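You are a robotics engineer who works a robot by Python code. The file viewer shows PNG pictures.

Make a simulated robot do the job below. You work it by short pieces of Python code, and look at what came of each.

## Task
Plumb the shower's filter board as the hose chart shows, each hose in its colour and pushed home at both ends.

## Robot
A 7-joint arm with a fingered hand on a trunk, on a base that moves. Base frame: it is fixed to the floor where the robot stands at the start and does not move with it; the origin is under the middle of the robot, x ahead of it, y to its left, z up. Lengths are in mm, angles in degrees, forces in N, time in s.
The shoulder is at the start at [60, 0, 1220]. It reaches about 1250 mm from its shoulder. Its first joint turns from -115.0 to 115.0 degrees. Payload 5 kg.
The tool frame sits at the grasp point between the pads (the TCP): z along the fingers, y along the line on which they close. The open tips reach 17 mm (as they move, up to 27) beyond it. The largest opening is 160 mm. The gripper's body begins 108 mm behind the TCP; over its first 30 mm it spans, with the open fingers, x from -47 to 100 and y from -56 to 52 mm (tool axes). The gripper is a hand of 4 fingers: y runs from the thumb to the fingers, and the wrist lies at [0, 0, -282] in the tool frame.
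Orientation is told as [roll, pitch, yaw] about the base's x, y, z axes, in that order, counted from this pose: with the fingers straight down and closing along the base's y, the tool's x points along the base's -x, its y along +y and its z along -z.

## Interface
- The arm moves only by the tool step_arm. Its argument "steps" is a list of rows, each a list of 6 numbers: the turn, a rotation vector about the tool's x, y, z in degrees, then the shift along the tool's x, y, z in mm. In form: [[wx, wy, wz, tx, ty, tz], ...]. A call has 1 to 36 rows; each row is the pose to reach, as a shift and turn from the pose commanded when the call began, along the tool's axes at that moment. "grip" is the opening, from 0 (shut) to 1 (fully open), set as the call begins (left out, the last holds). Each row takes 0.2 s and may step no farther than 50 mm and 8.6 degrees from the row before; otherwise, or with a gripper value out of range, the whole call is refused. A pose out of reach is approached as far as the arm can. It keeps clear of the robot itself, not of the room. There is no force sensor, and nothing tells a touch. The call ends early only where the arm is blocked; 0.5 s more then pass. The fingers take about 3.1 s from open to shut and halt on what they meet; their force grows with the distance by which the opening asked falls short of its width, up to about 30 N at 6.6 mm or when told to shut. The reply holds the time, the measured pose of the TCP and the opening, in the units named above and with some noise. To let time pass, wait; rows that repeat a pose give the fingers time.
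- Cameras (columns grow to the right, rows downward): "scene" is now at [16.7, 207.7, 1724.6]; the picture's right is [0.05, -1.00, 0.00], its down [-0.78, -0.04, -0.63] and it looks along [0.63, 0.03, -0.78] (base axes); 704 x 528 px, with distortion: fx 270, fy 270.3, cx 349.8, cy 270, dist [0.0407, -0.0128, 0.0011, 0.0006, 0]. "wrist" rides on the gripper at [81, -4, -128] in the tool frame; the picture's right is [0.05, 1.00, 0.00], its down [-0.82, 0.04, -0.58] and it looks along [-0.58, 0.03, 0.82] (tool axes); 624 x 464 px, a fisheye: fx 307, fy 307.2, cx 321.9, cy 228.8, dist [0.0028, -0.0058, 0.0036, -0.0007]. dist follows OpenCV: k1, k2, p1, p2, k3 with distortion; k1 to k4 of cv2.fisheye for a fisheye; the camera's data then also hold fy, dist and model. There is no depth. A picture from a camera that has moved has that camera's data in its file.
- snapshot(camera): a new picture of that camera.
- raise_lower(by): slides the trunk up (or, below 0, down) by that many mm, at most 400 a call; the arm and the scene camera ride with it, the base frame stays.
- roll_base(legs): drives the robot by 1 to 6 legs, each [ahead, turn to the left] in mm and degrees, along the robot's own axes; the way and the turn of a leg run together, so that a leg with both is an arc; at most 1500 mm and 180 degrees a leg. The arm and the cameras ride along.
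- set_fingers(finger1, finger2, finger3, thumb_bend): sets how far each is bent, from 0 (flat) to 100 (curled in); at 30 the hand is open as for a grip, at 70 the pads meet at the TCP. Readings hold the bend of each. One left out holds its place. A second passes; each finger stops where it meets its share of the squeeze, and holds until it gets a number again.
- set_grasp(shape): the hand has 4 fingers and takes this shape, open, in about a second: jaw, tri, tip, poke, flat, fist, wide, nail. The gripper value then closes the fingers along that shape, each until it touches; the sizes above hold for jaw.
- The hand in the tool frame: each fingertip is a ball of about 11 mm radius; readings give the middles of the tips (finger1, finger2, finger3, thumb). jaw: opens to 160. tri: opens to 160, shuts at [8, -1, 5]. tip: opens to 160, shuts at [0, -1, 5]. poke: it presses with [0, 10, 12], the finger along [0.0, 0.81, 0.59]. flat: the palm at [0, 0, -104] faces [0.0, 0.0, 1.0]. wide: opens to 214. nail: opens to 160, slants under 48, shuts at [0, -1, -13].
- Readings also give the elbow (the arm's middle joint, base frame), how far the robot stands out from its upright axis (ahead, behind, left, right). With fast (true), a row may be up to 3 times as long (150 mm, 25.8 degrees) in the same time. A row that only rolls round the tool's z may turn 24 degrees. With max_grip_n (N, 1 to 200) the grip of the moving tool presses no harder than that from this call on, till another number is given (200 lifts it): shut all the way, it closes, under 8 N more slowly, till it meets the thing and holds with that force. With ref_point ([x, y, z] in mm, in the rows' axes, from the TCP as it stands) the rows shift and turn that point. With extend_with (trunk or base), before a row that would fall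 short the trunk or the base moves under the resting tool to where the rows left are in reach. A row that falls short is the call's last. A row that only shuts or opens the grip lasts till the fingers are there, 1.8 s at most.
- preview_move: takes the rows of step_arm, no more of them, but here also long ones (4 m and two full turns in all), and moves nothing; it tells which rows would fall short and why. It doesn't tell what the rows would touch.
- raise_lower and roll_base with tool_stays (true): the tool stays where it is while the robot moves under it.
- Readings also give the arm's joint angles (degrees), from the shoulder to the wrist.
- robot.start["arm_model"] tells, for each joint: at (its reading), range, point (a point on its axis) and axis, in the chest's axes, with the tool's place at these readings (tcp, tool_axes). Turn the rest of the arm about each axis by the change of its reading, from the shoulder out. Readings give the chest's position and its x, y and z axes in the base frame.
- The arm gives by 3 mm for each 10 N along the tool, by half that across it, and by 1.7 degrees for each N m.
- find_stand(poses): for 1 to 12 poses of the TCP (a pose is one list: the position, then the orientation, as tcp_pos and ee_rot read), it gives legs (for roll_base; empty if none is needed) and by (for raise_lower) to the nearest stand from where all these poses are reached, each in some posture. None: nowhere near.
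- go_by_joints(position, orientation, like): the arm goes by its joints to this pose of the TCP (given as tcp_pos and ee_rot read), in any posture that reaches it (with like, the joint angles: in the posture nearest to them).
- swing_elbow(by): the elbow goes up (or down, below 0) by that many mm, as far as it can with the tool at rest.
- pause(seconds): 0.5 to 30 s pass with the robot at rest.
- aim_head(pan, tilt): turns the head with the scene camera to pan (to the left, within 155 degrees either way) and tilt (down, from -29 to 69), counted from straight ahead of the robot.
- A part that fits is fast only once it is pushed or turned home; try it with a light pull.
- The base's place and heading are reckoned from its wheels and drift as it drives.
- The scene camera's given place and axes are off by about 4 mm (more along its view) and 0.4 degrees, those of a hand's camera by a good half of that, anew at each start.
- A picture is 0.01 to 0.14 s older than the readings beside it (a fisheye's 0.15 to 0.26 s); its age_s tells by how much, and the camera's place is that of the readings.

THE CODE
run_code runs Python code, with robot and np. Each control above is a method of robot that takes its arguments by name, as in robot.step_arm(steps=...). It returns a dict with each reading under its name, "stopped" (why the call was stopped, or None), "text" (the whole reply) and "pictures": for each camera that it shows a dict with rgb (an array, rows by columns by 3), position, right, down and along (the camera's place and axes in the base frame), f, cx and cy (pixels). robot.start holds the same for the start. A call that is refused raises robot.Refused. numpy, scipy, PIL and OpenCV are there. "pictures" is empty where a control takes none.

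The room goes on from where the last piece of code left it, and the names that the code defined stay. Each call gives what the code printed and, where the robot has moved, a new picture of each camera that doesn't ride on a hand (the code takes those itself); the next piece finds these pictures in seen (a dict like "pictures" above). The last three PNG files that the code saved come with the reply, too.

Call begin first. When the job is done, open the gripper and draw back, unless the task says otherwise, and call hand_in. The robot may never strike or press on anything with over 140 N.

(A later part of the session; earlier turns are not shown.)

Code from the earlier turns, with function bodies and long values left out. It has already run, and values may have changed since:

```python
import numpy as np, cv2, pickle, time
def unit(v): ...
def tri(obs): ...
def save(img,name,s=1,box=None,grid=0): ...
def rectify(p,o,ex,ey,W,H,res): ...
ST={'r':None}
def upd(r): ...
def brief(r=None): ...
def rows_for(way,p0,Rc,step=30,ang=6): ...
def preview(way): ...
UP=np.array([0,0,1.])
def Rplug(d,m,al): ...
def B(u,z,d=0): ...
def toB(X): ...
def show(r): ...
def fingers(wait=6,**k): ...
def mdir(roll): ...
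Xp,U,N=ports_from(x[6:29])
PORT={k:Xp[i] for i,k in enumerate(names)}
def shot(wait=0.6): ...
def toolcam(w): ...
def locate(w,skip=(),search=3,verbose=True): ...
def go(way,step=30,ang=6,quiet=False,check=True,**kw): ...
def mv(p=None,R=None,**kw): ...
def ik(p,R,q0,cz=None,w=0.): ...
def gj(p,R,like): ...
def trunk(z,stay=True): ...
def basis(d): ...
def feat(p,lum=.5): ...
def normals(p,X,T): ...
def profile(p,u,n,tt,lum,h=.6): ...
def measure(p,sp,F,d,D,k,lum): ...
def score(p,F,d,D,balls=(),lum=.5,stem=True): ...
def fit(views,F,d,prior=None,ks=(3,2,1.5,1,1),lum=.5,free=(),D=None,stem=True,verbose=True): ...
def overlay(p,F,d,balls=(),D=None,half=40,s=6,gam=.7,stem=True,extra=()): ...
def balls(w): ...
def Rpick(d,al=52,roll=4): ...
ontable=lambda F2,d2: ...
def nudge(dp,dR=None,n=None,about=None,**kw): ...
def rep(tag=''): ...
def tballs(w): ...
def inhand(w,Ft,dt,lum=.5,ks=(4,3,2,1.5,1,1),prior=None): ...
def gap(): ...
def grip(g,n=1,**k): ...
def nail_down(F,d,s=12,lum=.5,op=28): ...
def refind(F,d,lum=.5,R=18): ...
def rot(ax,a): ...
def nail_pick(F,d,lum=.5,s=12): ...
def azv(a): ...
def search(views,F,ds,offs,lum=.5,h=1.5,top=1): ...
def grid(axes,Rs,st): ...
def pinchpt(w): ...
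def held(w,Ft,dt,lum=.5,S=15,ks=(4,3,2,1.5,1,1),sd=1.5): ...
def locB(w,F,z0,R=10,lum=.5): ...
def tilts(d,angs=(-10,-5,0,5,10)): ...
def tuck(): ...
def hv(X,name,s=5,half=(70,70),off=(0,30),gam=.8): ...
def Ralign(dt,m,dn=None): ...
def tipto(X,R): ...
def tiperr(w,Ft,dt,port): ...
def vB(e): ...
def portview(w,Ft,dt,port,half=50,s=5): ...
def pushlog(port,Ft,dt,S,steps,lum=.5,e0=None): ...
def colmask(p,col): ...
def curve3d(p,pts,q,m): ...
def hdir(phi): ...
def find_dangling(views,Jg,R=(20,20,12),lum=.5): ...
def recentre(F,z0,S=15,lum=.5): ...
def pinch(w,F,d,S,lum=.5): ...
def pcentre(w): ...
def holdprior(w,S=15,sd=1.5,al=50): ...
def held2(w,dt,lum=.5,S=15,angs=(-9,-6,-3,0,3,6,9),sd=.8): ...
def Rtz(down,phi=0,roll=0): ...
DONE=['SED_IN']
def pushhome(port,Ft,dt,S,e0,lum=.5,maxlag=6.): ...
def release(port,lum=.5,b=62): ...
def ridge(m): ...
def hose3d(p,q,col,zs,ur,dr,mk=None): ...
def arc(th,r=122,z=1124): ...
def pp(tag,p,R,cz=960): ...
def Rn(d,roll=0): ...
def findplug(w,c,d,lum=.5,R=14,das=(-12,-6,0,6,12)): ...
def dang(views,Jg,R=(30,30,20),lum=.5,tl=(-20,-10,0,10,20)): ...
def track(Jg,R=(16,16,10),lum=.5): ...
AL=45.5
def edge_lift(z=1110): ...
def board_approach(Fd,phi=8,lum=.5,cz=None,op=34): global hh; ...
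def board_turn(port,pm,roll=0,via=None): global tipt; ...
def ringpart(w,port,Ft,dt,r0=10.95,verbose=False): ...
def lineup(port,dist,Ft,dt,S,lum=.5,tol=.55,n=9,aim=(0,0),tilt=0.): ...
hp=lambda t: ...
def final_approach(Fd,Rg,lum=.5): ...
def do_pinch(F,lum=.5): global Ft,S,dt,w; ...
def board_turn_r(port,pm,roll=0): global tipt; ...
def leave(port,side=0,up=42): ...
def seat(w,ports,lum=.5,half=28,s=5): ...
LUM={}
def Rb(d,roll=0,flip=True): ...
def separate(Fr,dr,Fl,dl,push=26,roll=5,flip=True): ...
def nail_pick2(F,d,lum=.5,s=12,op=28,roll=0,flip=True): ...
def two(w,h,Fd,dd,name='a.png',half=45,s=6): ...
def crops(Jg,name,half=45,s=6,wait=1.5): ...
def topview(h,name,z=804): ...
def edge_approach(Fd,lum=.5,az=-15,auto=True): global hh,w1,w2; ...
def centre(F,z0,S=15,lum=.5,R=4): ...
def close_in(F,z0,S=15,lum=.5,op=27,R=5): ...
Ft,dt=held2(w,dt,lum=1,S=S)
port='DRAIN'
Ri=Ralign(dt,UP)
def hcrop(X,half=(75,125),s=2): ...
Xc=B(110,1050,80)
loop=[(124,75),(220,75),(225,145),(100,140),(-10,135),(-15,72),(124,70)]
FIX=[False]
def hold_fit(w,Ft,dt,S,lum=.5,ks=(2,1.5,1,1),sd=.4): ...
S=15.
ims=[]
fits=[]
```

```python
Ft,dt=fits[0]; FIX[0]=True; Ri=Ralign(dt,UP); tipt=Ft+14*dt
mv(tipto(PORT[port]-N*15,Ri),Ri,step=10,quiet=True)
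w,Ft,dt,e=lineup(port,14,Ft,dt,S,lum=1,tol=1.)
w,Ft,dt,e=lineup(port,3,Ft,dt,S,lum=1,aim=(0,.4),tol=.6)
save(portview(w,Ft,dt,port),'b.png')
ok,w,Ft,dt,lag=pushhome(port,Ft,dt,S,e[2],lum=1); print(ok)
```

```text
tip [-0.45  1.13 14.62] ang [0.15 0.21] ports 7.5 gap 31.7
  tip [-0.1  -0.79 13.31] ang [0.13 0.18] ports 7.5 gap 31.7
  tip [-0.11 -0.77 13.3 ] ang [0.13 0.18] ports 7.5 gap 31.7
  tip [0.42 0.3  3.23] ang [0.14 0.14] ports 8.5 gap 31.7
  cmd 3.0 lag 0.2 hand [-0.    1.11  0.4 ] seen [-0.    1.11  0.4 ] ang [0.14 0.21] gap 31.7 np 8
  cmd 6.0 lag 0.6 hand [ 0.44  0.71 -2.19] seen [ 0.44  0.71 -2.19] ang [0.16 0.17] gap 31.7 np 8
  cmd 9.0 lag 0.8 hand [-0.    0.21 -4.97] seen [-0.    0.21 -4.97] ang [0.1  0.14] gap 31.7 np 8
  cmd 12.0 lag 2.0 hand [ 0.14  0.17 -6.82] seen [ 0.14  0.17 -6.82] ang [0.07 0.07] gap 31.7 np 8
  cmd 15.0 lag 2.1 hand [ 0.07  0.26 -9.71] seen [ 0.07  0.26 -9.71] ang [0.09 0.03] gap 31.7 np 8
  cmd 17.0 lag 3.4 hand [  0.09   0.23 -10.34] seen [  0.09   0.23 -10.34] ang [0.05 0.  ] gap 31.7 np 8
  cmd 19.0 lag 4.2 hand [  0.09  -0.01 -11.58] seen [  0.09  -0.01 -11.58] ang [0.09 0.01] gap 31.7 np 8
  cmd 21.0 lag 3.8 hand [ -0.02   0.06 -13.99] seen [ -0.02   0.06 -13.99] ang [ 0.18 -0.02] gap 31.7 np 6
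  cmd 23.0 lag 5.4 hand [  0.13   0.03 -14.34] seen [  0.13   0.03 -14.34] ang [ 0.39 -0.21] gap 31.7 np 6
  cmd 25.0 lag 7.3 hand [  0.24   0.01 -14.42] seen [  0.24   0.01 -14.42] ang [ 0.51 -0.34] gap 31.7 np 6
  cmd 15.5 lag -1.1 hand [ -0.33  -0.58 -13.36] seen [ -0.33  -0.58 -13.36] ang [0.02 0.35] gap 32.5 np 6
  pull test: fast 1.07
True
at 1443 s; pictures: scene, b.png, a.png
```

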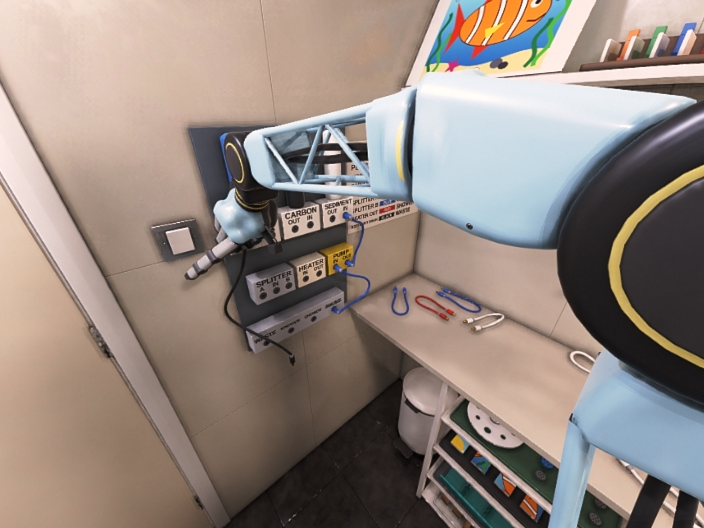

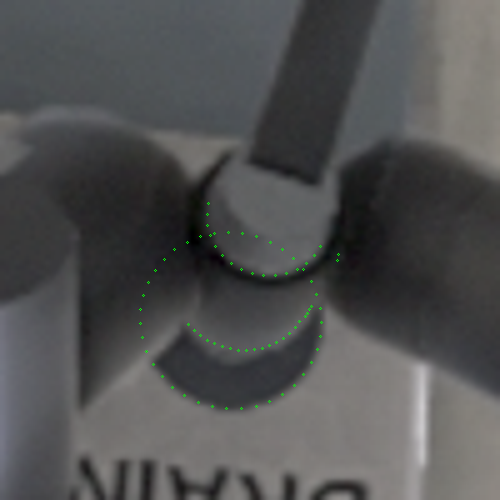

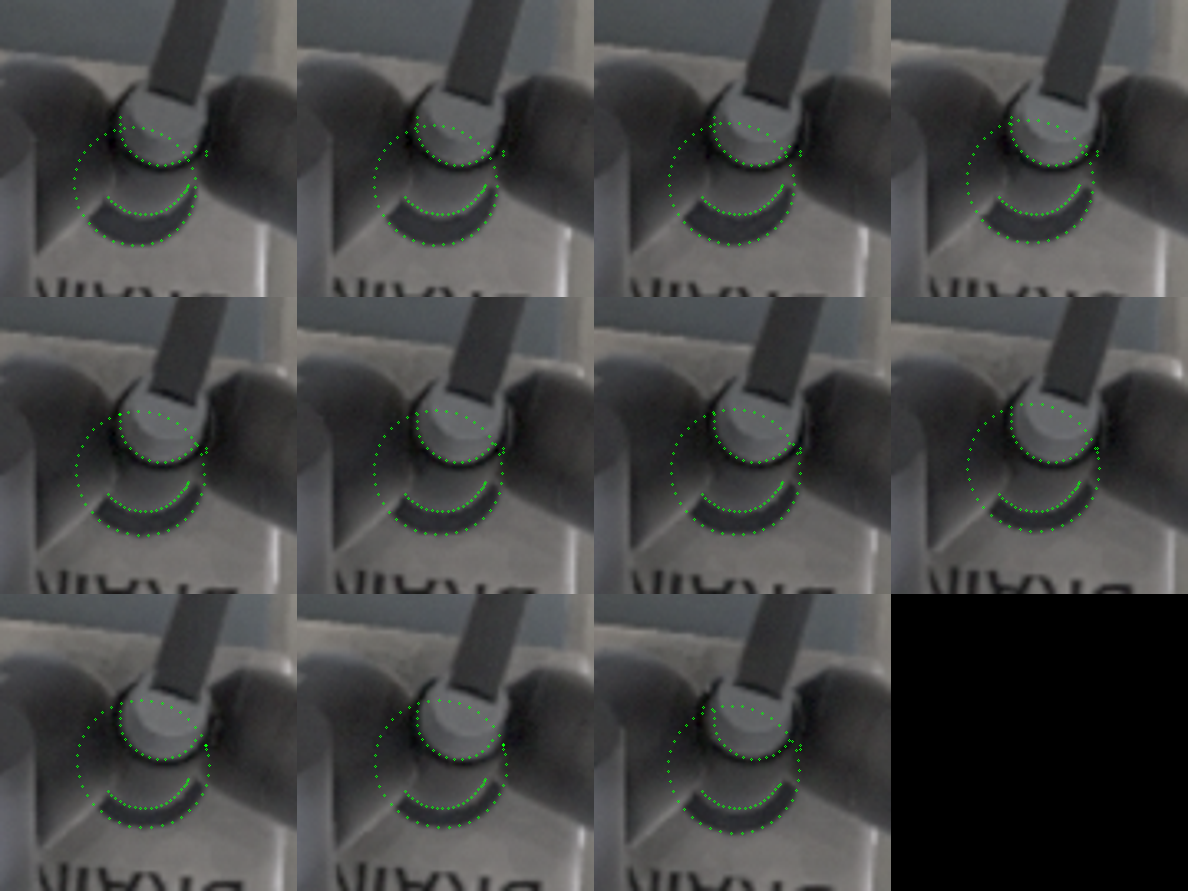

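```python
FIX[0]=False; LUM['DRAIN']=1; LUM['WASTE']=1
im=release(port,lum=1,b=62)
nudge(UP*20-N*4,n=3); nudge(UP*10-N*45,n=4)
go([(B(200,1270,100),Rtz(45,10))],step=15)
w=locate(shot(1),skip=DONE); save(seat(w,['DRAIN']),'b.png',1.5)
trunk(800,stay=False)
go([(B(190,1040,125),Rtz(45,10))],step=20)
w,h=crops(B(180,890,55),'a.png',half=60,s=4.5)
```

```text
seated front face [0.04 0.2  0.01] ang [-1.43  2.42]
t 1449.4 pos [ 237.5  482.6 1270.7] rot [ -0.1 -44.8  95.6] open 144.0 q [  -1.2   -4.2   22.5   98.    27.1   47.2 -127.7] elbow [  91.9 -146.7 1458.4] chestz 959.7 stop None
ports 9 corr [ 0.09 -0.8  -0.22 -0.04 -0.05 -0.03] res 0.027
DRAIN front face [ 0.1 -0.1 -1.4] ang [1.6 3.7] view angle 29
t 1452.9 pos [ 238.3  482.  1111.9] rot [ -0.1 -44.8  95.6] open 144.0 q [   1.6   -4.2   25.2   98.    27.4   47.2 -127.9] elbow [  89.3 -146.8 1303.8] chestz 800.2 stop None
t 1454.1 pos [ 227.   458.4 1039. ] rot [ -0.1 -44.9  95.6] open 144.0 q [   0.2   -7.    23.4  109.6   33.8   39.7 -135.4] elbow [  73.6 -164.4 1307. ] chestz 800.2 stop None
at 1456 s; pictures: scene, b.png, a.png
```

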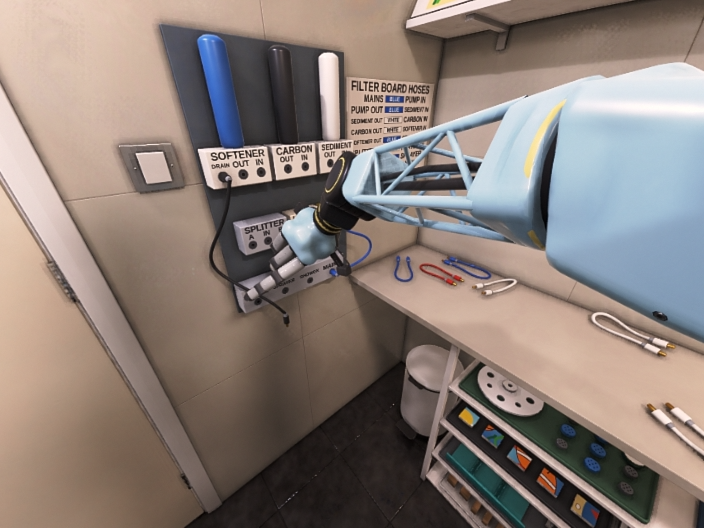

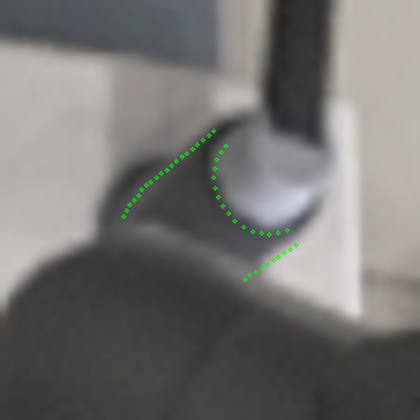

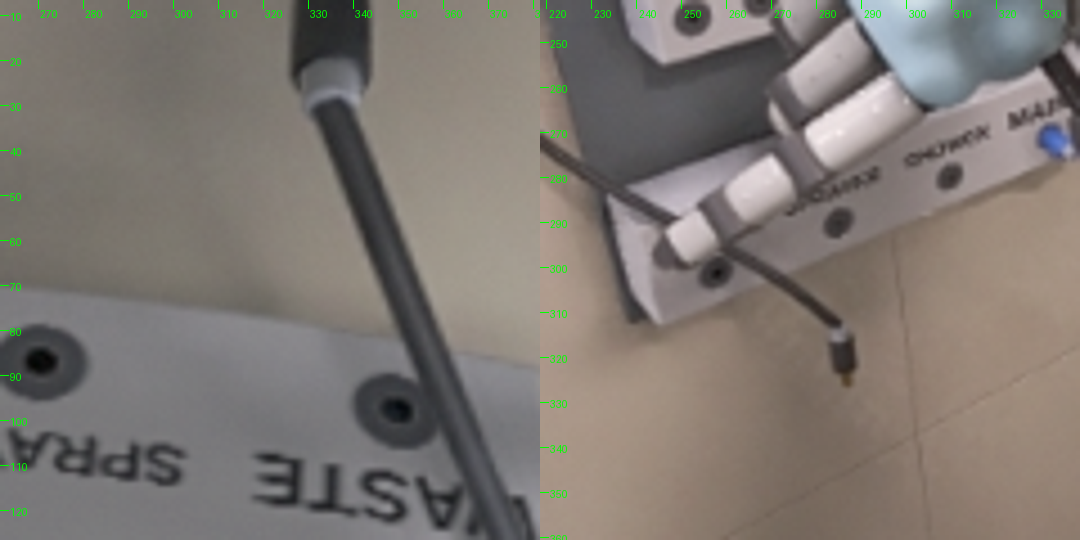

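```python
J,res=tri([(w,(335,29)),(h,(285.2,313.6))]); print(toB(J),res); Fd=J-UP*32
def chain(way,q0,cz,n=6):
    """follow a path of poses by local IK, print the joints at the way points"""
    q=np.array(q0,float); pa,Ra=way[0]; q,e=ik(pa,Ra,q,cz,.3); print('  ',q.round(0),round(e,1))
    for pb,Rb_ in way[1:]:
        mx=0
        for p_,R__ in rows_for([(pb,Rb_)],pa,Ra,25,8):
            q2,e=ik(p_,R__,q,cz,.3); mx=max(mx,np.abs(q2-q).max()); q=q2
        print('  ',q.round(0),round(e,1),'maxstep',round(mx)); pa,Ra=pb,Rb_
Rg=Rplug(-UP,-hdir(10),AL); pm=B(175,895,100)
for cz in (620,680):
    print(cz); chain([(Fd+UP*75-hdir(10)*90,Rg),(Fd+UP*15,Rg),(pm,Rtz(22,18,179)),(pm,Rtz(22,18,90)),(B(155,888,90),Rtz(38,8,40)),(PORT['WASTE']-N*60,Rtz(46)),(PORT['WASTE']-N*18,Rtz(46))],[-10,-5,15,110,30,40,45],cz)
```

```text
[176.35 868.5   86.03] [0.72 0.24]
620
   [ -9. -13.  12. 109.  32.  46.  46.] 0.2
   [-11.  -2.  17. 107.  29.  36.  50.] 0.1 maxstep 2
   [-14.  -7.   6. 117.  81.  36.  -5.] 1.3 maxstep 15
   [-16.  -7.   5. 117.  81.  36. -94.] 0.4 maxstep 8
   [-14.  -6.  15. 109.  33.  31. -90.] 0.5 maxstep 7
   [-16.  -1.  20. 101.   4.  36. -96.] 0.2 maxstep 6
   [-18.   4.  21.  95.  -0.  37. -92.] 0.2 maxstep 3
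680
   [-10. -12.  11. 116.  36.  40.  41.] 0.5
   [-13.  -1.  15. 113.  34.  29.  44.] 0.1 maxstep 2
   [-13.  -5.   8. 123.  92.  35. -19.] 1.3 maxstep 17
   [ -12.   -5.    8.  123.   92.   35. -108.] 0.4 maxstep 8
   [-12.  -5.  17. 115.  41.  24. -99.] 0.8 maxstep 9
   [-14.   0.  23. 107.   4.  29. -96.] 0.4 maxstep 8
   [-16.   5.  23. 102.  -1.  29. -91.] 0.3 maxstep 3
at 1456 s; pictures: none, as the robot has not moved
```

```python
upd(robot.set_grasp(shape='tip')); grip(34/160,3,max_grip_n=200)
mv(B(230,1000,140),Rtz(45,14),quiet=True)
trunk(660)
hh=hdir(16); Rg=Rplug(-UP,-hh,AL)
go([(B(230,980,145),Rtz(42,15,90)),(Fd+UP*75-hh*62,Rg)],step=25,ang=8)
F=final_approach(Fd,Rg,lum=1)
w=shot(); save(w['rgb'],'a.png',1.2)
```

```text
t 1461.7 pos [267.2 439.6 999.5] rot [  0.  -45.2  99. ] open 34.4 q [   2.7   -6.7   18.8   97.1   34.3   55.4 -138.4] elbow [  76.7 -163.1 1158. ] chestz 660.1 stop None
t 1467.3 pos [229.3 437.4 912.1] rot [  0.   45.4 -78.3] open 34.4 q [ 16.2  -9.5  33.1 109.5  44.2  48.1  30.4] elbow [  47.1 -163.3 1157.8] chestz 659.8 stop None
t 1469.9 pos [226.3 454.4 854.2] rot [ -0.2  45.6 -78.9] open 34.4 q [ 14.3  -6.1  34.6 113.9  45.6  40.   27.6] elbow [  76.4 -148.  1158.8] chestz 659.8 stop None
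fit F [217.11 500.26 836.32] d [0.001, -0.009, -1.0] n 156 med px 0.144 {}
score 8.55 F [176.57 836.32  84.34]
at 1472 s; pictures: scene, c.png, a.png
```

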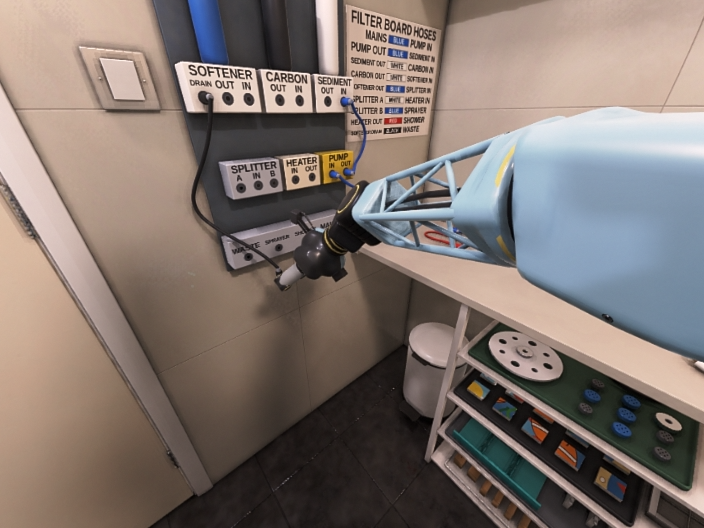

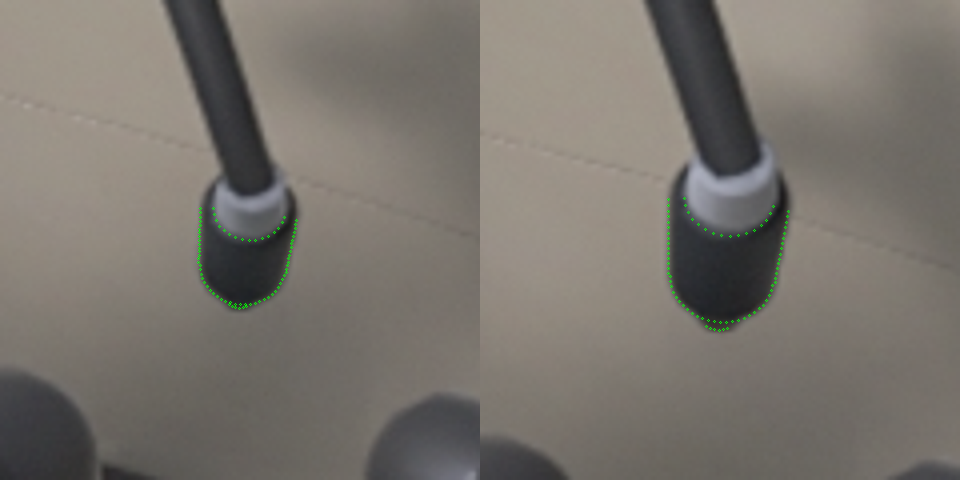

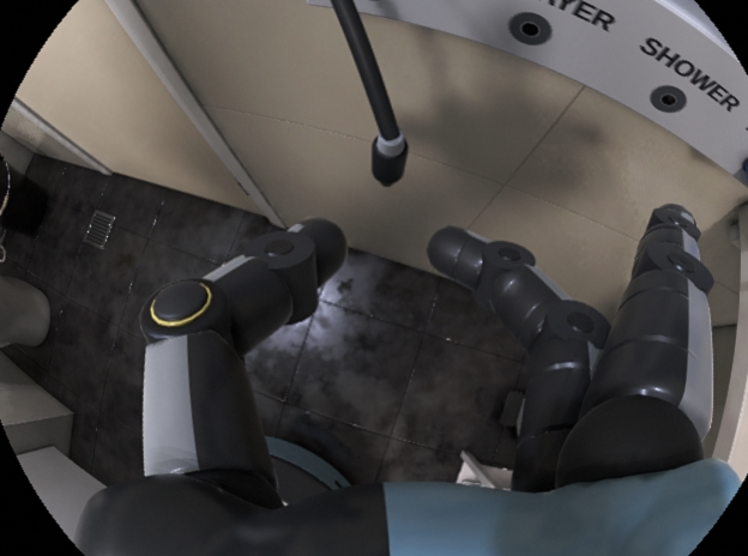

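```python
do_pinch(F,lum=1)
port='WASTE'; roll=28
fingers(finger1=0); tuck()
Ri=Ralign(dt,mdir(roll)); tipt=Ft+14*dt; pe=tipto(PORT[port]-N*40,Ri); pm=B(170,885,95)
way=[(pm,Rtz(24,20,179)),(pm,Rtz(24,20,90)),((pm+pe)/2-N*8,Rtz(32,22,30)),(pe,Ri)]
print(preview(way)[:200])
go(way[:2],step=12,ang=7,quiet=True); w=shot(); im=w['rgb']
go(way[2:],step=12,ang=6); w=shot(1.); save(np.hstack([im,w['rgb']]),'c.png',1.1)
```

```text
fit F [217.82 501.08 836.17] d [0.003, 0.005, -1.0] n 72 med px 0.103 {}
fit F [218.74 501.38 835.84] d [0.001, 0.001, -1.0] n 72 med px 0.146 {}
  err [0.41 0.05 0.01]
S 14.987019430476153
tip 12.3 [15.0, 68.0, 26.0, 66.0] [[30.3, 108.0, -2.4], [-0.2, 14.0, 6.0], [-30.5, 95.8, 4.4], [-0.2, -18.1, 2.8]]
   scores [np.float32(5.8), np.float32(5.4), np.float32(5.39), np.float32(5.89)]
fit F [-10.71  -1.07  14.23] d [-0.807, -0.067, 0.587] n 37 med px 0.126 {}
   alpha 54.0 yaw -3.8 s -14.2 off [0.95 0.59 1.37] gap 32.3 tip [-22.01  -2.    22.45]
fingers 133.3 [0.0, 68.0, 100.0, 66.0] [[30.2, 125.8, -15.6], [-0.2, 14.0, 6.0], [-30.6, -25.0, -53.1], [-0.2, -18.1, 2.8]]
every row is in reach
fingertips at the last pose, as now bent (base frame): [[65.0, 484.0, 933.0], [167.0, 520.0, 886.0], [229.0, 508.0, 928.0], [196.0, 518.0, 875.0]]
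t 1497.5 pos [181.1 515.2 885. ] rot [ 30.7 -33.6  71.8] open 133.4 q [   5.1    4.3   32.5  100.4   38.6   49.8 -118. ] elbow [ 143.4  -94.3 1155.2] chestz 659.8 stop None
at 1498 s; pictures: scene, a.png, b.png, c.png
```

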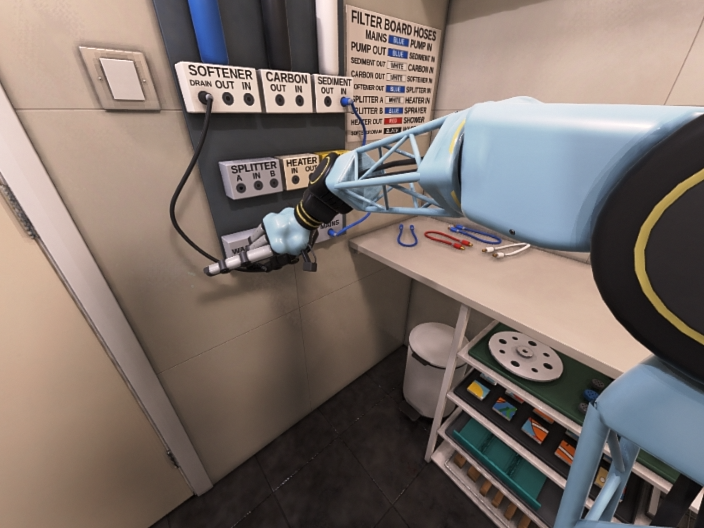

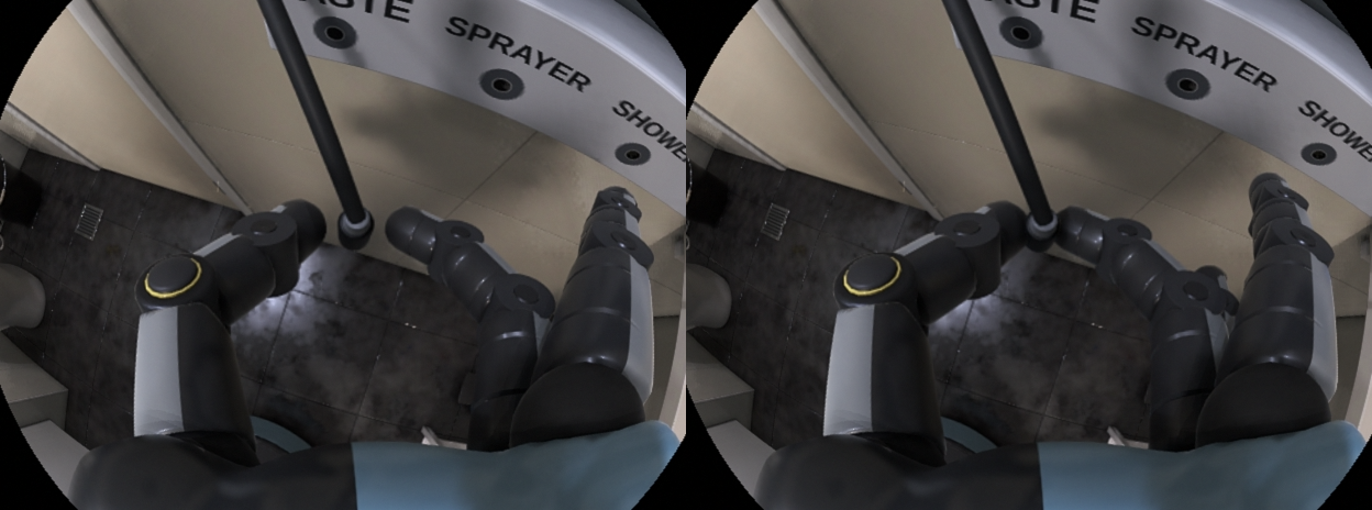

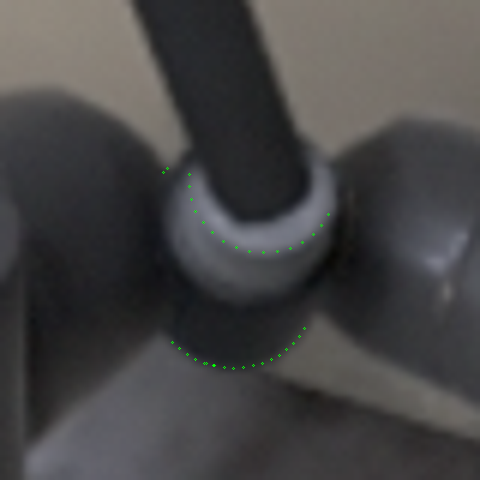

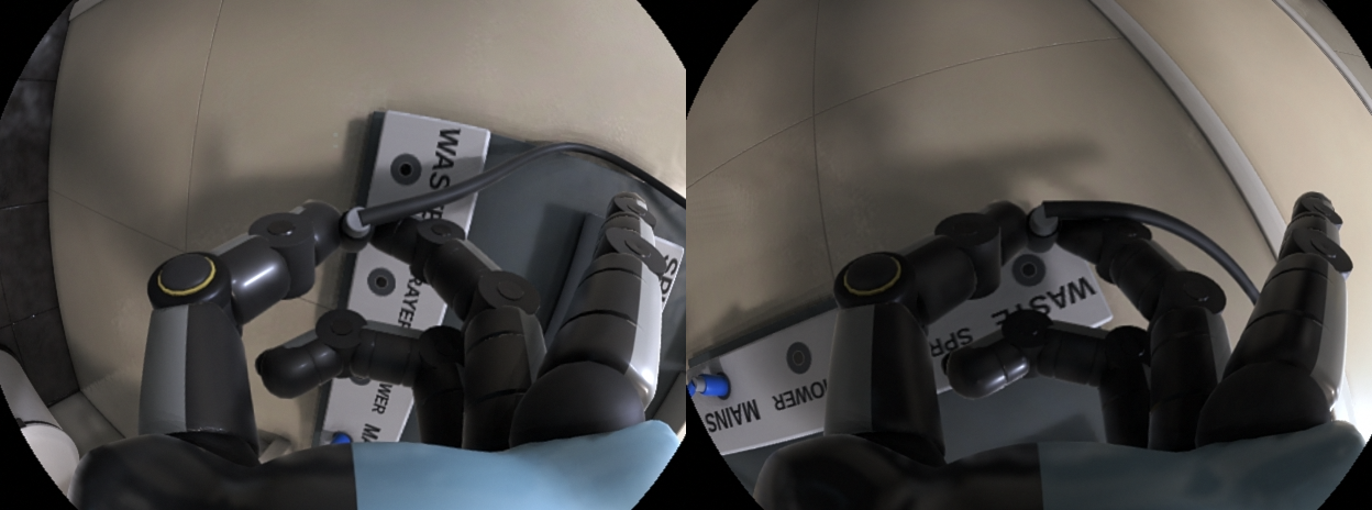

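```python
dt=unit([-.73,-.04,.68]); Ft=pcentre(w)+S*dt; Ri=Ralign(dt,mdir(roll)); tipt=Ft+14*dt
mv(tipto(B(165,872,20),Ri),Ri,step=10,quiet=True); w=shot(1.)
Ft,dt=held2(w,dt,lum=1,S=S,angs=(-4,-2,0,2,4))
save(overlay(toolcam(w),Ft,dt,tballs(w),half=40,s=7,gam=.5),'a.png')
```

```text
scores [np.float32(5.73), np.float32(5.73), np.float32(5.73), np.float32(5.73)]
fit F [-10.97  -0.88  14.45] d [-0.753, -0.043, 0.656] n 32 med px 0.118 {}
   alpha 49.0 yaw -2.5 s -14.7 off [ 0.1  -0.08  0.1 ] gap 31.0 tip [-21.52  -1.48  23.63]
at 1501 s; pictures: scene, a.png
```

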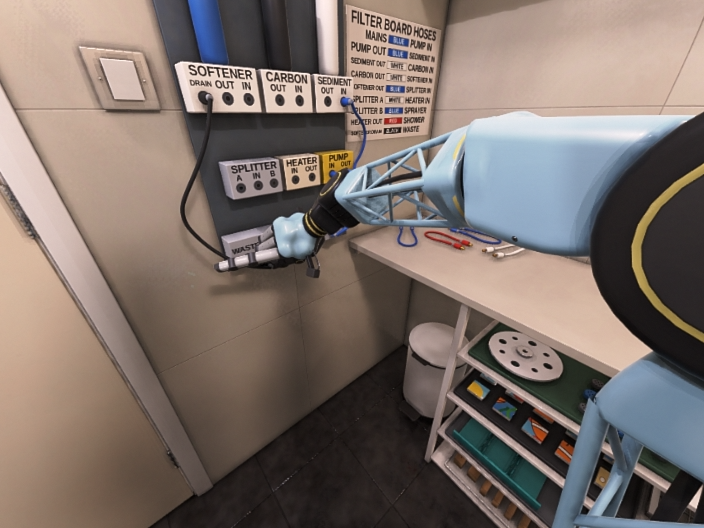

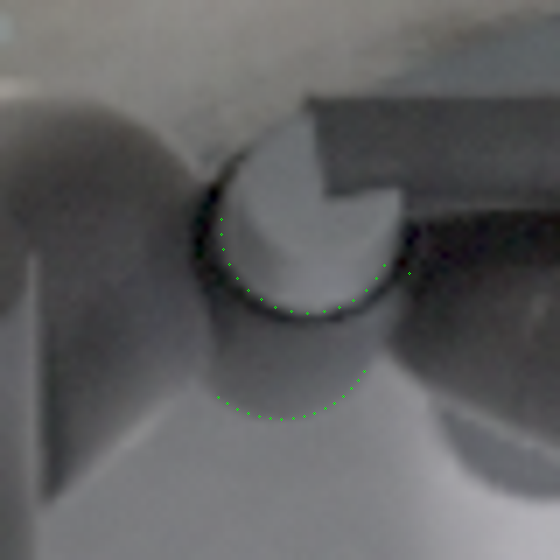

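```python
FIX[0]=True; Ri=Ralign(dt,mdir(roll)); tipt=Ft+14*dt
mv(tipto(PORT[port]-N*15,Ri),Ri,step=10,quiet=True)
w,Ft,dt,e=lineup(port,14,Ft,dt,S,lum=1,tol=1.)
w,Ft,dt,e=lineup(port,3,Ft,dt,S,lum=1,aim=(.15,.35),tol=.6)
save(portview(w,Ft,dt,port),'b.png')
ok,w,Ft,dt,lag=pushhome(port,Ft,dt,S,e[2],lum=1); print(ok)
```

```text
tip [ 0.29 -2.3  14.79] ang [0.11 0.02] ports 1.5 gap 31.0
  tip [-0.64  0.32 13.72] ang [0.06 0.02] ports 1.5 gap 31.0
  tip [-0.64  0.33 13.77] ang [0.05 0.02] ports 1.5 gap 31.0
  tip [-0.6  -0.26  3.26] ang [0.09 0.05] ports 1.5 gap 31.0
  tip [0.13 0.64 2.41] ang [0.06 0.  ] ports 1.5 gap 31.0
  cmd 3.0 lag 0.6 hand [-0.03  0.78  0.  ] seen [-0.03  0.78  0.  ] ang [0.01 0.06] gap 31.0 np 1
  cmd 6.0 lag 0.9 hand [-0.42  0.55 -2.73] seen [-0.42  0.55 -2.73] ang [0.05 0.06] gap 31.0 np 1
  cmd 9.0 lag 0.8 hand [-0.29  0.06 -5.82] seen [-0.29  0.06 -5.82] ang [0.09 0.  ] gap 31.0 np 1
  cmd 12.0 lag 1.1 hand [ 0.16  0.63 -8.51] seen [ 0.16  0.63 -8.51] ang [ 0.01 -0.12] gap 31.0 np 1
  cmd 14.0 lag 0.4 hand [  0.34   0.31 -11.15] seen [  0.34   0.31 -11.15] ang [-0.01 -0.08] gap 31.0 np 1
  cmd 16.0 lag 2.0 hand [ -0.32   0.44 -11.62] seen [ -0.32   0.44 -11.62] ang [ 0.04 -0.2 ] gap 31.0 np 1
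  cmd 18.0 lag 3.1 hand [ -0.9    0.32 -12.46] seen [ -0.9    0.32 -12.46] ang [ 0.06 -0.2 ] gap 31.0 np 1
  cmd 20.0 lag 3.2 hand [  0.4    0.17 -14.36] seen [  0.4    0.17 -14.36] ang [-0.11 -0.26] gap 31.0 np 1
  cmd 22.0 lag 4.9 hand [  0.29   0.2  -14.74] seen [  0.29   0.2  -14.74] ang [-0.1  -0.31] gap 31.0 np 1
  cmd 24.0 lag 6.3 hand [  0.09  -0.1  -15.28] seen [  0.09  -0.1  -15.28] ang [ 0.1  -0.54] gap 31.0 np 1
  cmd 15.5 lag -1.4 hand [ -0.44   0.63 -14.44] seen [ -0.44   0.63 -14.44] ang [ 0.02 -0.06] gap 31.8 np 1
  pull test: fast 0.84
True
at 1519 s; pictures: scene, b.png, a.png
```

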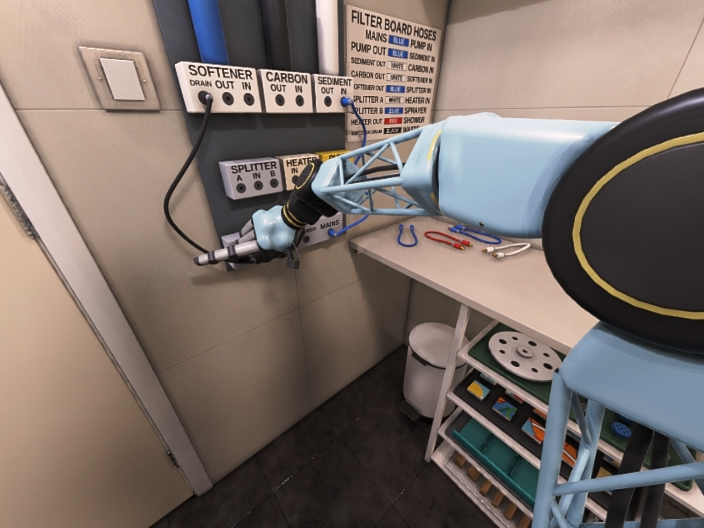

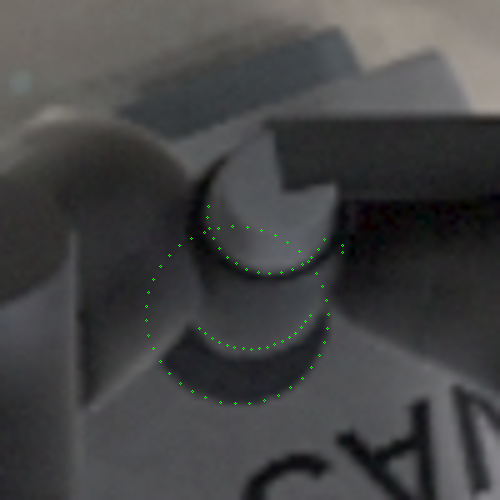

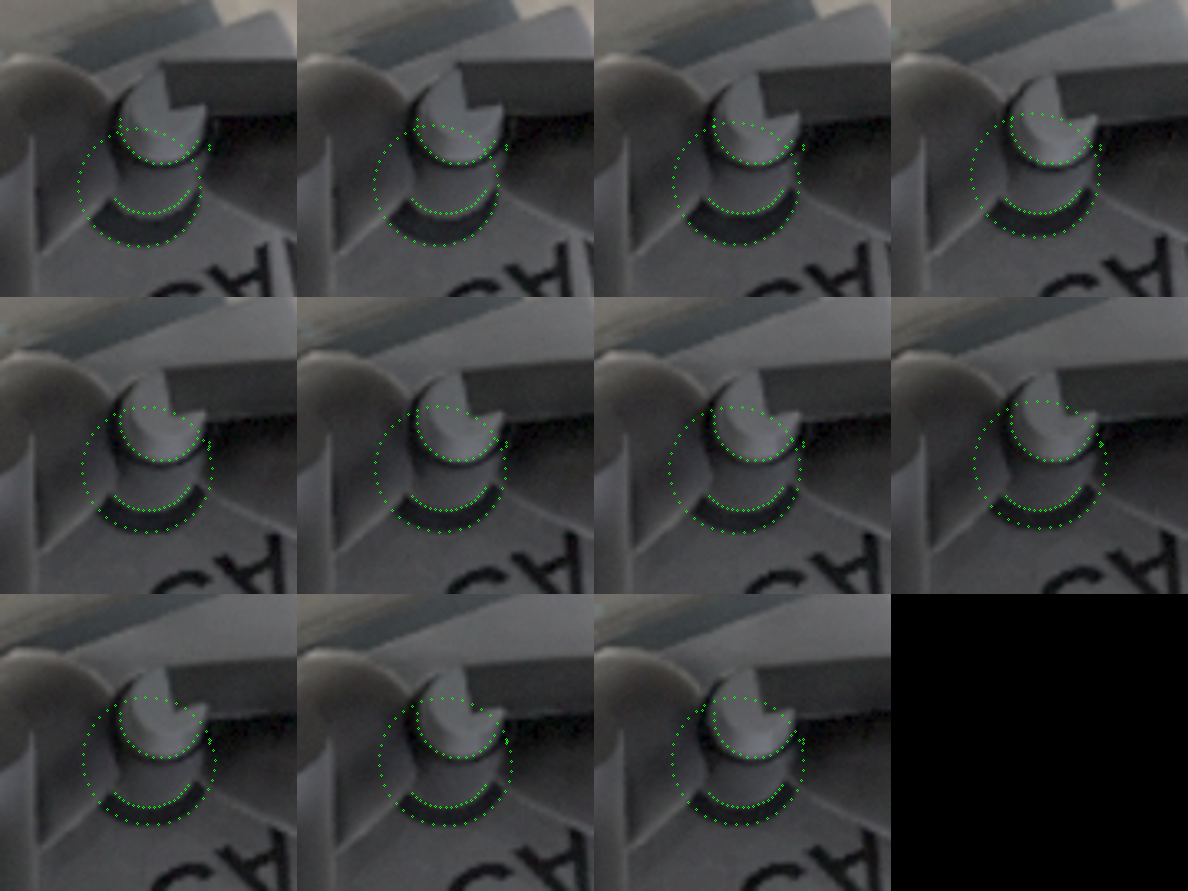

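```python
FIX[0]=False
im=release(port,lum=1,b=62)
ims=[shot()['rgb']]
nudge(mdir(28)*30-N*2,n=5); ims.append(shot()['rgb'])
nudge(U*28+UP*6-N*2,n=4); ims.append(shot()['rgb'])
save(np.hstack(ims),'a.png',.8)
nudge(-N*45,n=5)
go([(B(215,985,110),Rtz(45,5))],step=15)
w=locate(shot(1),skip=DONE); save(seat(w,['WASTE']),'b.png',1.5); save(w['rgb'],'c.png',1.2)
```

```text
seated front face [-0.19  0.34  4.42] ang [1.82 1.93]
t 1532.9 pos [253.7 472.  983.8] rot [  0.  -45.1  90.6] open 144.9 q [  12.1   -6.3   33.4   97.6   26.7   47.7 -123.9] elbow [  70.8 -152.9 1160.1] chestz 660.1 stop None
ports 2 corr [-0.51 -0.53 -0.   -0.01  0.02  0.01] res 0.037
WASTE front face [-0.1  0.  -6.2] ang [1.8 1.1] view angle 33
at 1534 s; pictures: scene, a.png, b.png, c.png
```

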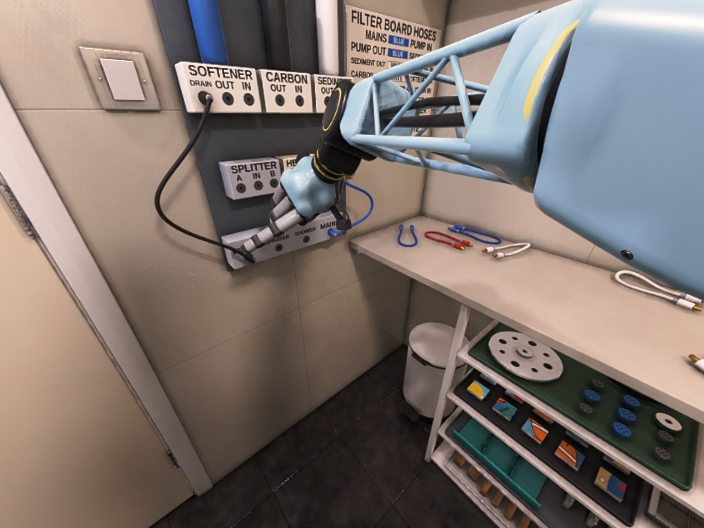

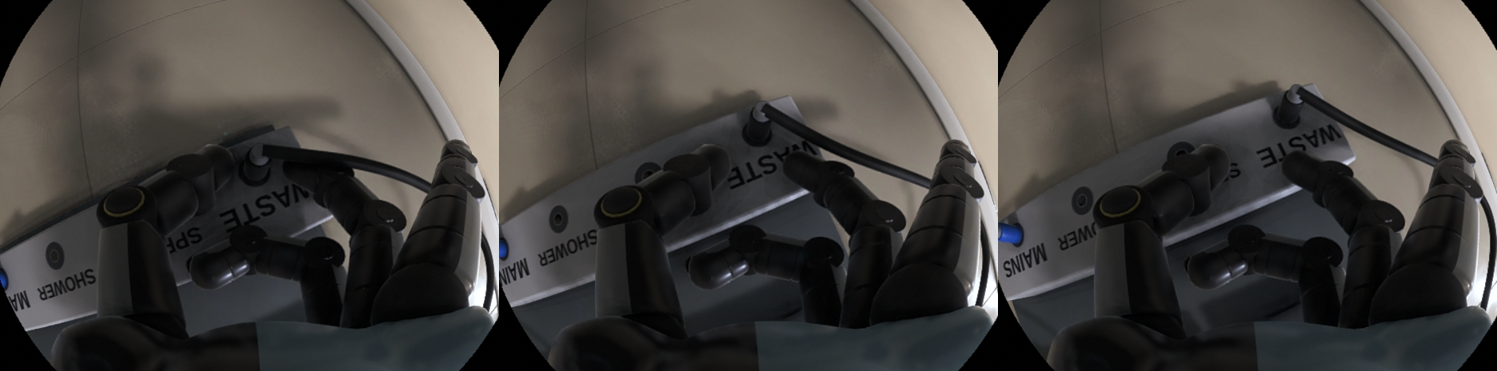

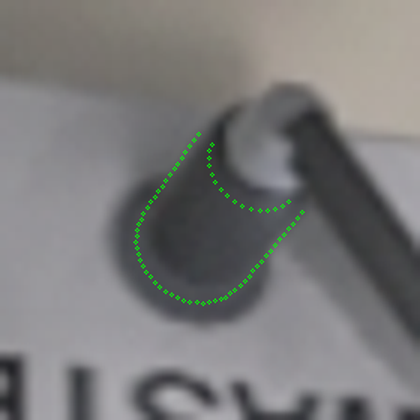

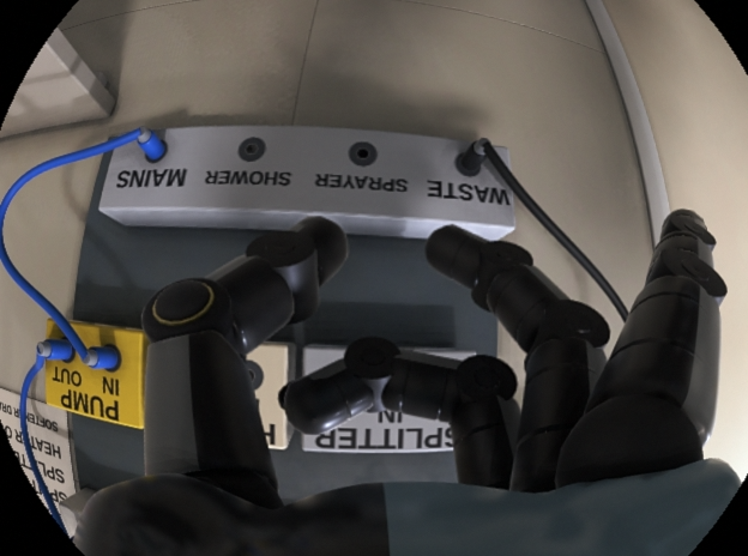

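```python
go([(B(215,960,70),Rtz(45,22))],step=15)
w=locate(shot(1),skip=DONE); im1=seat(w,['WASTE'],half=36,s=7)
go([(B(190,975,45),Rtz(62,25))],step=15)
w=locate(shot(1),skip=DONE); im2=seat(w,['WASTE'],half=36,s=7); save(np.hstack([im1,im2]),'b.png'); save(w['rgb'],'c.png',1.2)
```

```text
t 1535.1 pos [254.9 510.8 963.1] rot [ -0.2 -44.8 107.7] open 144.9 q [  10.2    2.9   32.6   92.2   32.5   53.3 -142.8] elbow [ 136.8 -105.9 1157.8] chestz 660.1 stop None
ports 3 corr [-0.56  0.28 -0.24 -0.01  0.    0.04] res 0.024
WASTE front face [-0.   0.  -5.1] ang [2.1 1.1] view angle 41
t 1537.1 pos [235.  537.6 973.9] rot [ -0.1 -28.2 110.8] open 144.9 q [  -1.2   14.    34.3   72.7    7.2   71.5 -123.5] elbow [ 189.4  -32.9 1136.9] chestz 660.1 stop None
ports 4 corr [-1.05 -0.57 -0.56 -0.    0.02  0.03] res 0.035
WASTE front face [-0.1  0.  -3.4] ang [2.1 1.9] view angle 52
at 1538 s; pictures: scene, b.png, c.png
```

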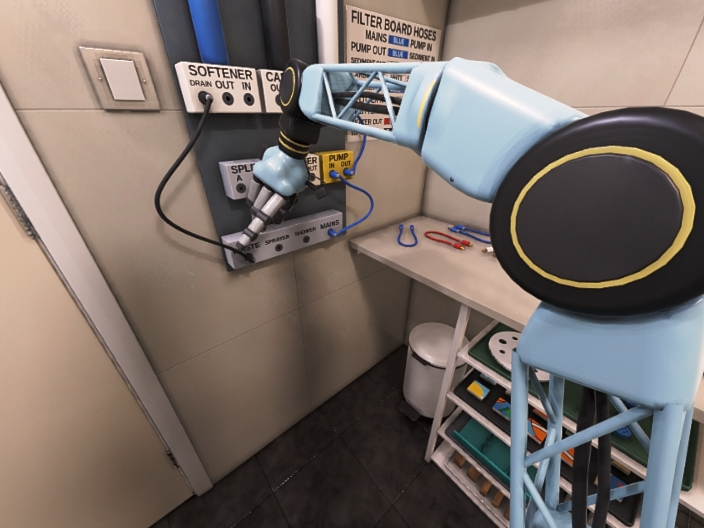

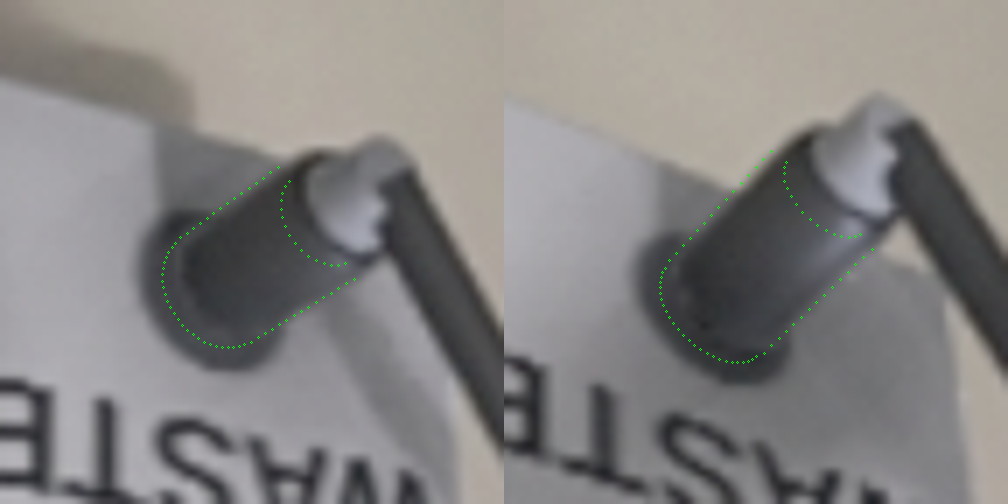

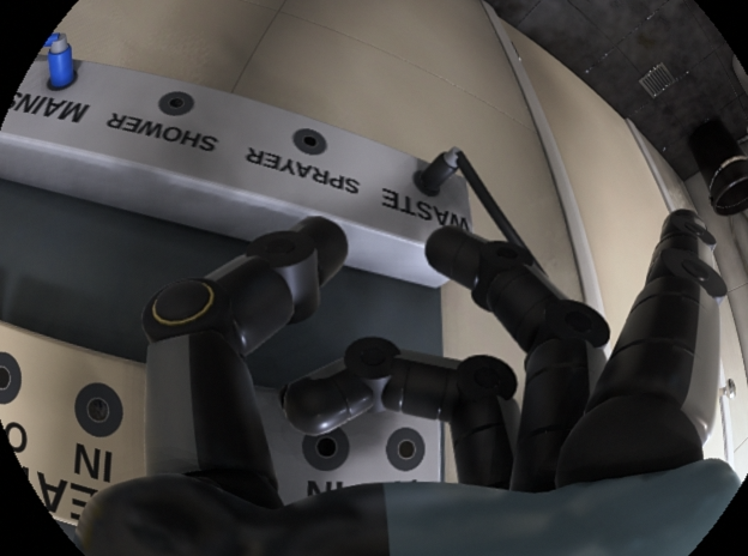

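```python
def tamp_ready():
    upd(robot.set_grasp(shape='tip')); grip(0,3,max_grip_n=30); upd(robot.pause(seconds=1.)); fingers(finger1=0,finger3=0); show(ST['r'])
def thumbB(w,port): return toB(w['tcp']+w['R']@w['tips'][3])-toB(PORT[port])
def tamp(port,R,off=(0,0),maxlag=6.,start=58.):
    th=np.array(ST['r']['fingertips'][3]); tgt=lambda d_:PORT[port]+vB([off[0],off[1],d_])
    go([(tgt(start+25)-R@th,R),(tgt(start)-R@th,R)],step=12,quiet=True)
    for i in range(3):
        w=locate(shot(),skip=DONE,verbose=False); e=thumbB(w,port)-np.r_[off,start]
        if np.hypot(e[0],e[1])<1.1: break
        nudge(vB(-e*[.8,.8,0]))
    d0=thumbB(w,port)[2]; cmd=0; ims=[]
    for i in range(12):
        s_=3. if i<2 else 2.5
        nudge(N*s_); cmd+=s_; w=locate(shot(),skip=DONE,verbose=False); t=thumbB(w,port); hand=toB(w['tcp']+w['R']@th)[2]-toB(PORT[port])[2]; lag=cmd-(d0-hand)
        print('  cmd %.1f lag %.1f'%(cmd,lag),'thumb',t,'np',w.get('nports'))
        ims.append(overlay(w,PORT[port],N,balls(w),half=45,s=3.3,stem=False,gam=.6))
        if lag>maxlag or t[2]<41: break
    nudge(-N*(lag+12),n=3); nudge(-N*20,n=2)
    while len(ims)%4: ims.append(ims[0]*0)
    save(np.vstack([np.hstack(ims[i:i+4]) for i in range(0,len(ims),4)]),'a.png')
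mv(B(190,930,110),Rtz(35,12),quiet=True)
tamp_ready()
tamp('WASTE',Rtz(30,10),off=(1,-1))
go([(B(215,960,70),Rtz(45,22))],step=15)
w=locate(shot(1),skip=DONE); save(seat(w,['WASTE'],half=36,s=7),'b.png')
```

```text
fingers 123.1 [0.0, 71.0, 1.0, 70.0] [[30.0, 126.0, -15.6], [0.0, 8.4, 5.5], [-29.3, 126.0, -17.1], [0.1, -7.3, 2.8]]
  cmd 3.0 lag -0.6 thumb [ 1.19 -0.92 53.  ] np 3
  cmd 6.0 lag 0.8 thumb [ 1.11 -0.87 51.35] np 3
  cmd 8.5 lag 2.3 thumb [ 1.67 -0.93 50.41] np 3
  cmd 11.0 lag 3.2 thumb [ 1.91 -0.51 48.78] np 3
  cmd 13.5 lag 4.6 thumb [ 1.82 -0.22 47.67] np 3
  cmd 16.0 lag 6.9 thumb [ 1.28 -0.18 46.84] np 3
t 1562.0 pos [256.6 510.5 959.7] rot [  0.  -45.2 107.2] open 122.8 q [   6.2    2.8   28.1   92.6   33.6   52.9 -143.5] elbow [ 135.1 -107.7 1156.8] chestz 660.1 stop None
ports 5 corr [-0.37 -0.12 -0.09  0.01 -0.02  0.03] res 0.025
WASTE front face [-0.2  0.2  0.3] ang [1.7 1.5] view angle 41
at 1563 s; pictures: scene, a.png, b.png
```

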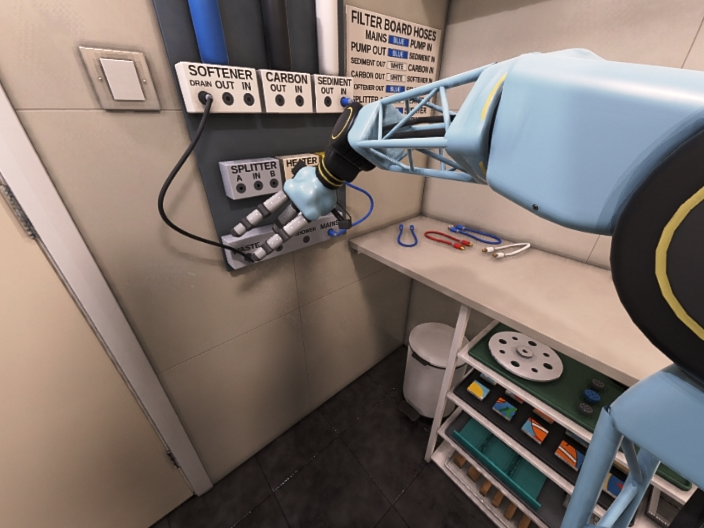

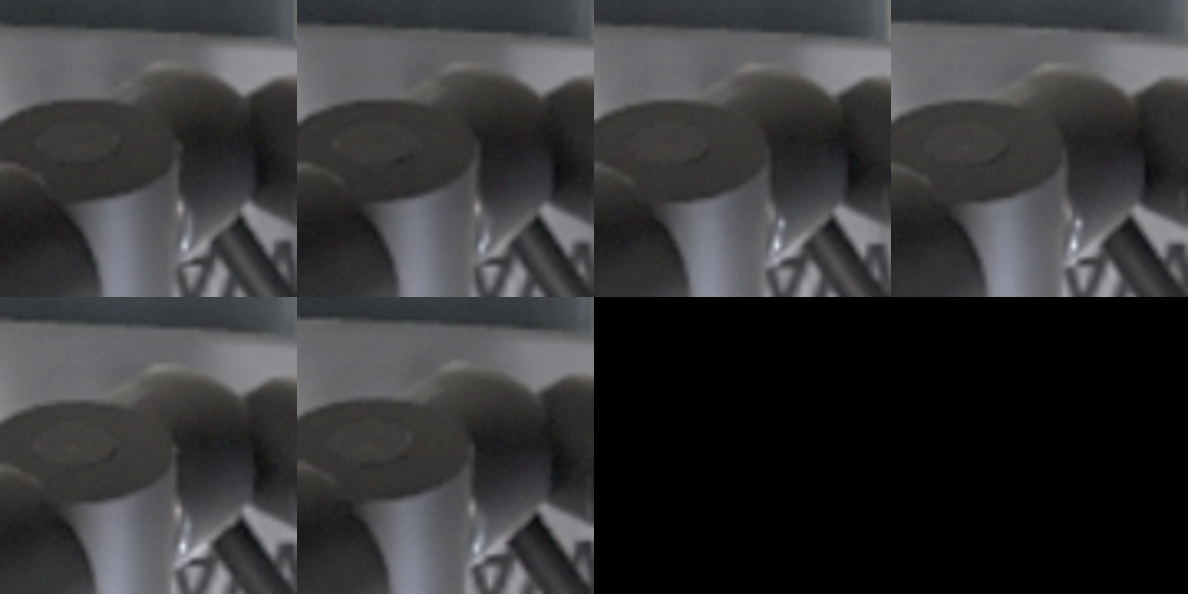

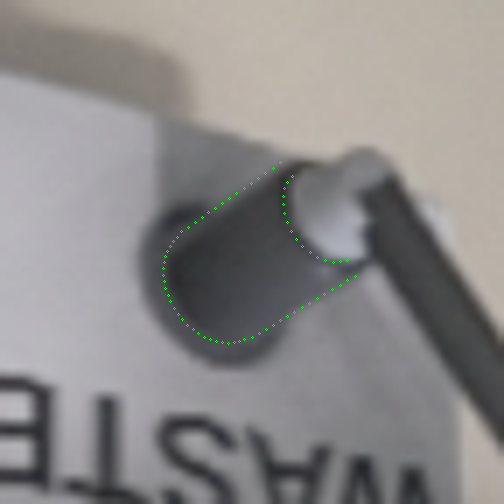

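```python
mv(B(300,1000,140),Rtz(45,10),quiet=True)
upd(robot.set_grasp(shape='nail'))
trunk(960,stay=False)
mv(B(480,1200,230),Rtz(55,-20))
d=azv(53)
gj(np.array([620,50,1100.]),Rn(azv(70)),[20,10,0,95,0,75,40])
mv([630,-235,1000],Rn(d))
w=shot(); save(w['rgb'],'a.png',1.4)
im=rectify(w,[980,-50,804],[0,-1,0],[-1,0,0],900,1000,.5); save(im,'b.png',1,grid=100)
```

```text
t 1569.3 pos [ 334.3  437.2 1299.9] rot [ -0.4 -45.   95.8] open 159.8 q [  15.3   -4.2   25.7   94.3   34.6   56.6 -140.4] elbow [  93.5 -144.4 1463.5] chestz 960.9 stop None
t 1571.3 pos [ 508.7  329.2 1199.1] rot [  0.3 -35.1  65.5] open 159.8 q [  21.4   -2.6   20.3  101.5   17.6   49.  -119.1] elbow [ 109.4 -138.1 1463.2] chestz 960.9 stop None
t 1577.0 pos [ 619.1   49.1 1100. ] rot [   0.1   -0.2 -110. ] open 159.8 q [20.5  6.9 -2.8 96.9  0.2 76.2 41.7] elbow [ 195.6 -120.2 1450.8] chestz 960.8 stop None
t 1579.6 pos [ 630.3 -233.   999.4] rot [  -0.4    0.4 -126.8] open 159.8 q [ 27.3   8.2 -28.6 109.6   5.   63.6  24.2] elbow [ 209.8 -146.2 1448.1] chestz 960.6 stop None
at 1580 s; pictures: scene, a.png, b.png
```

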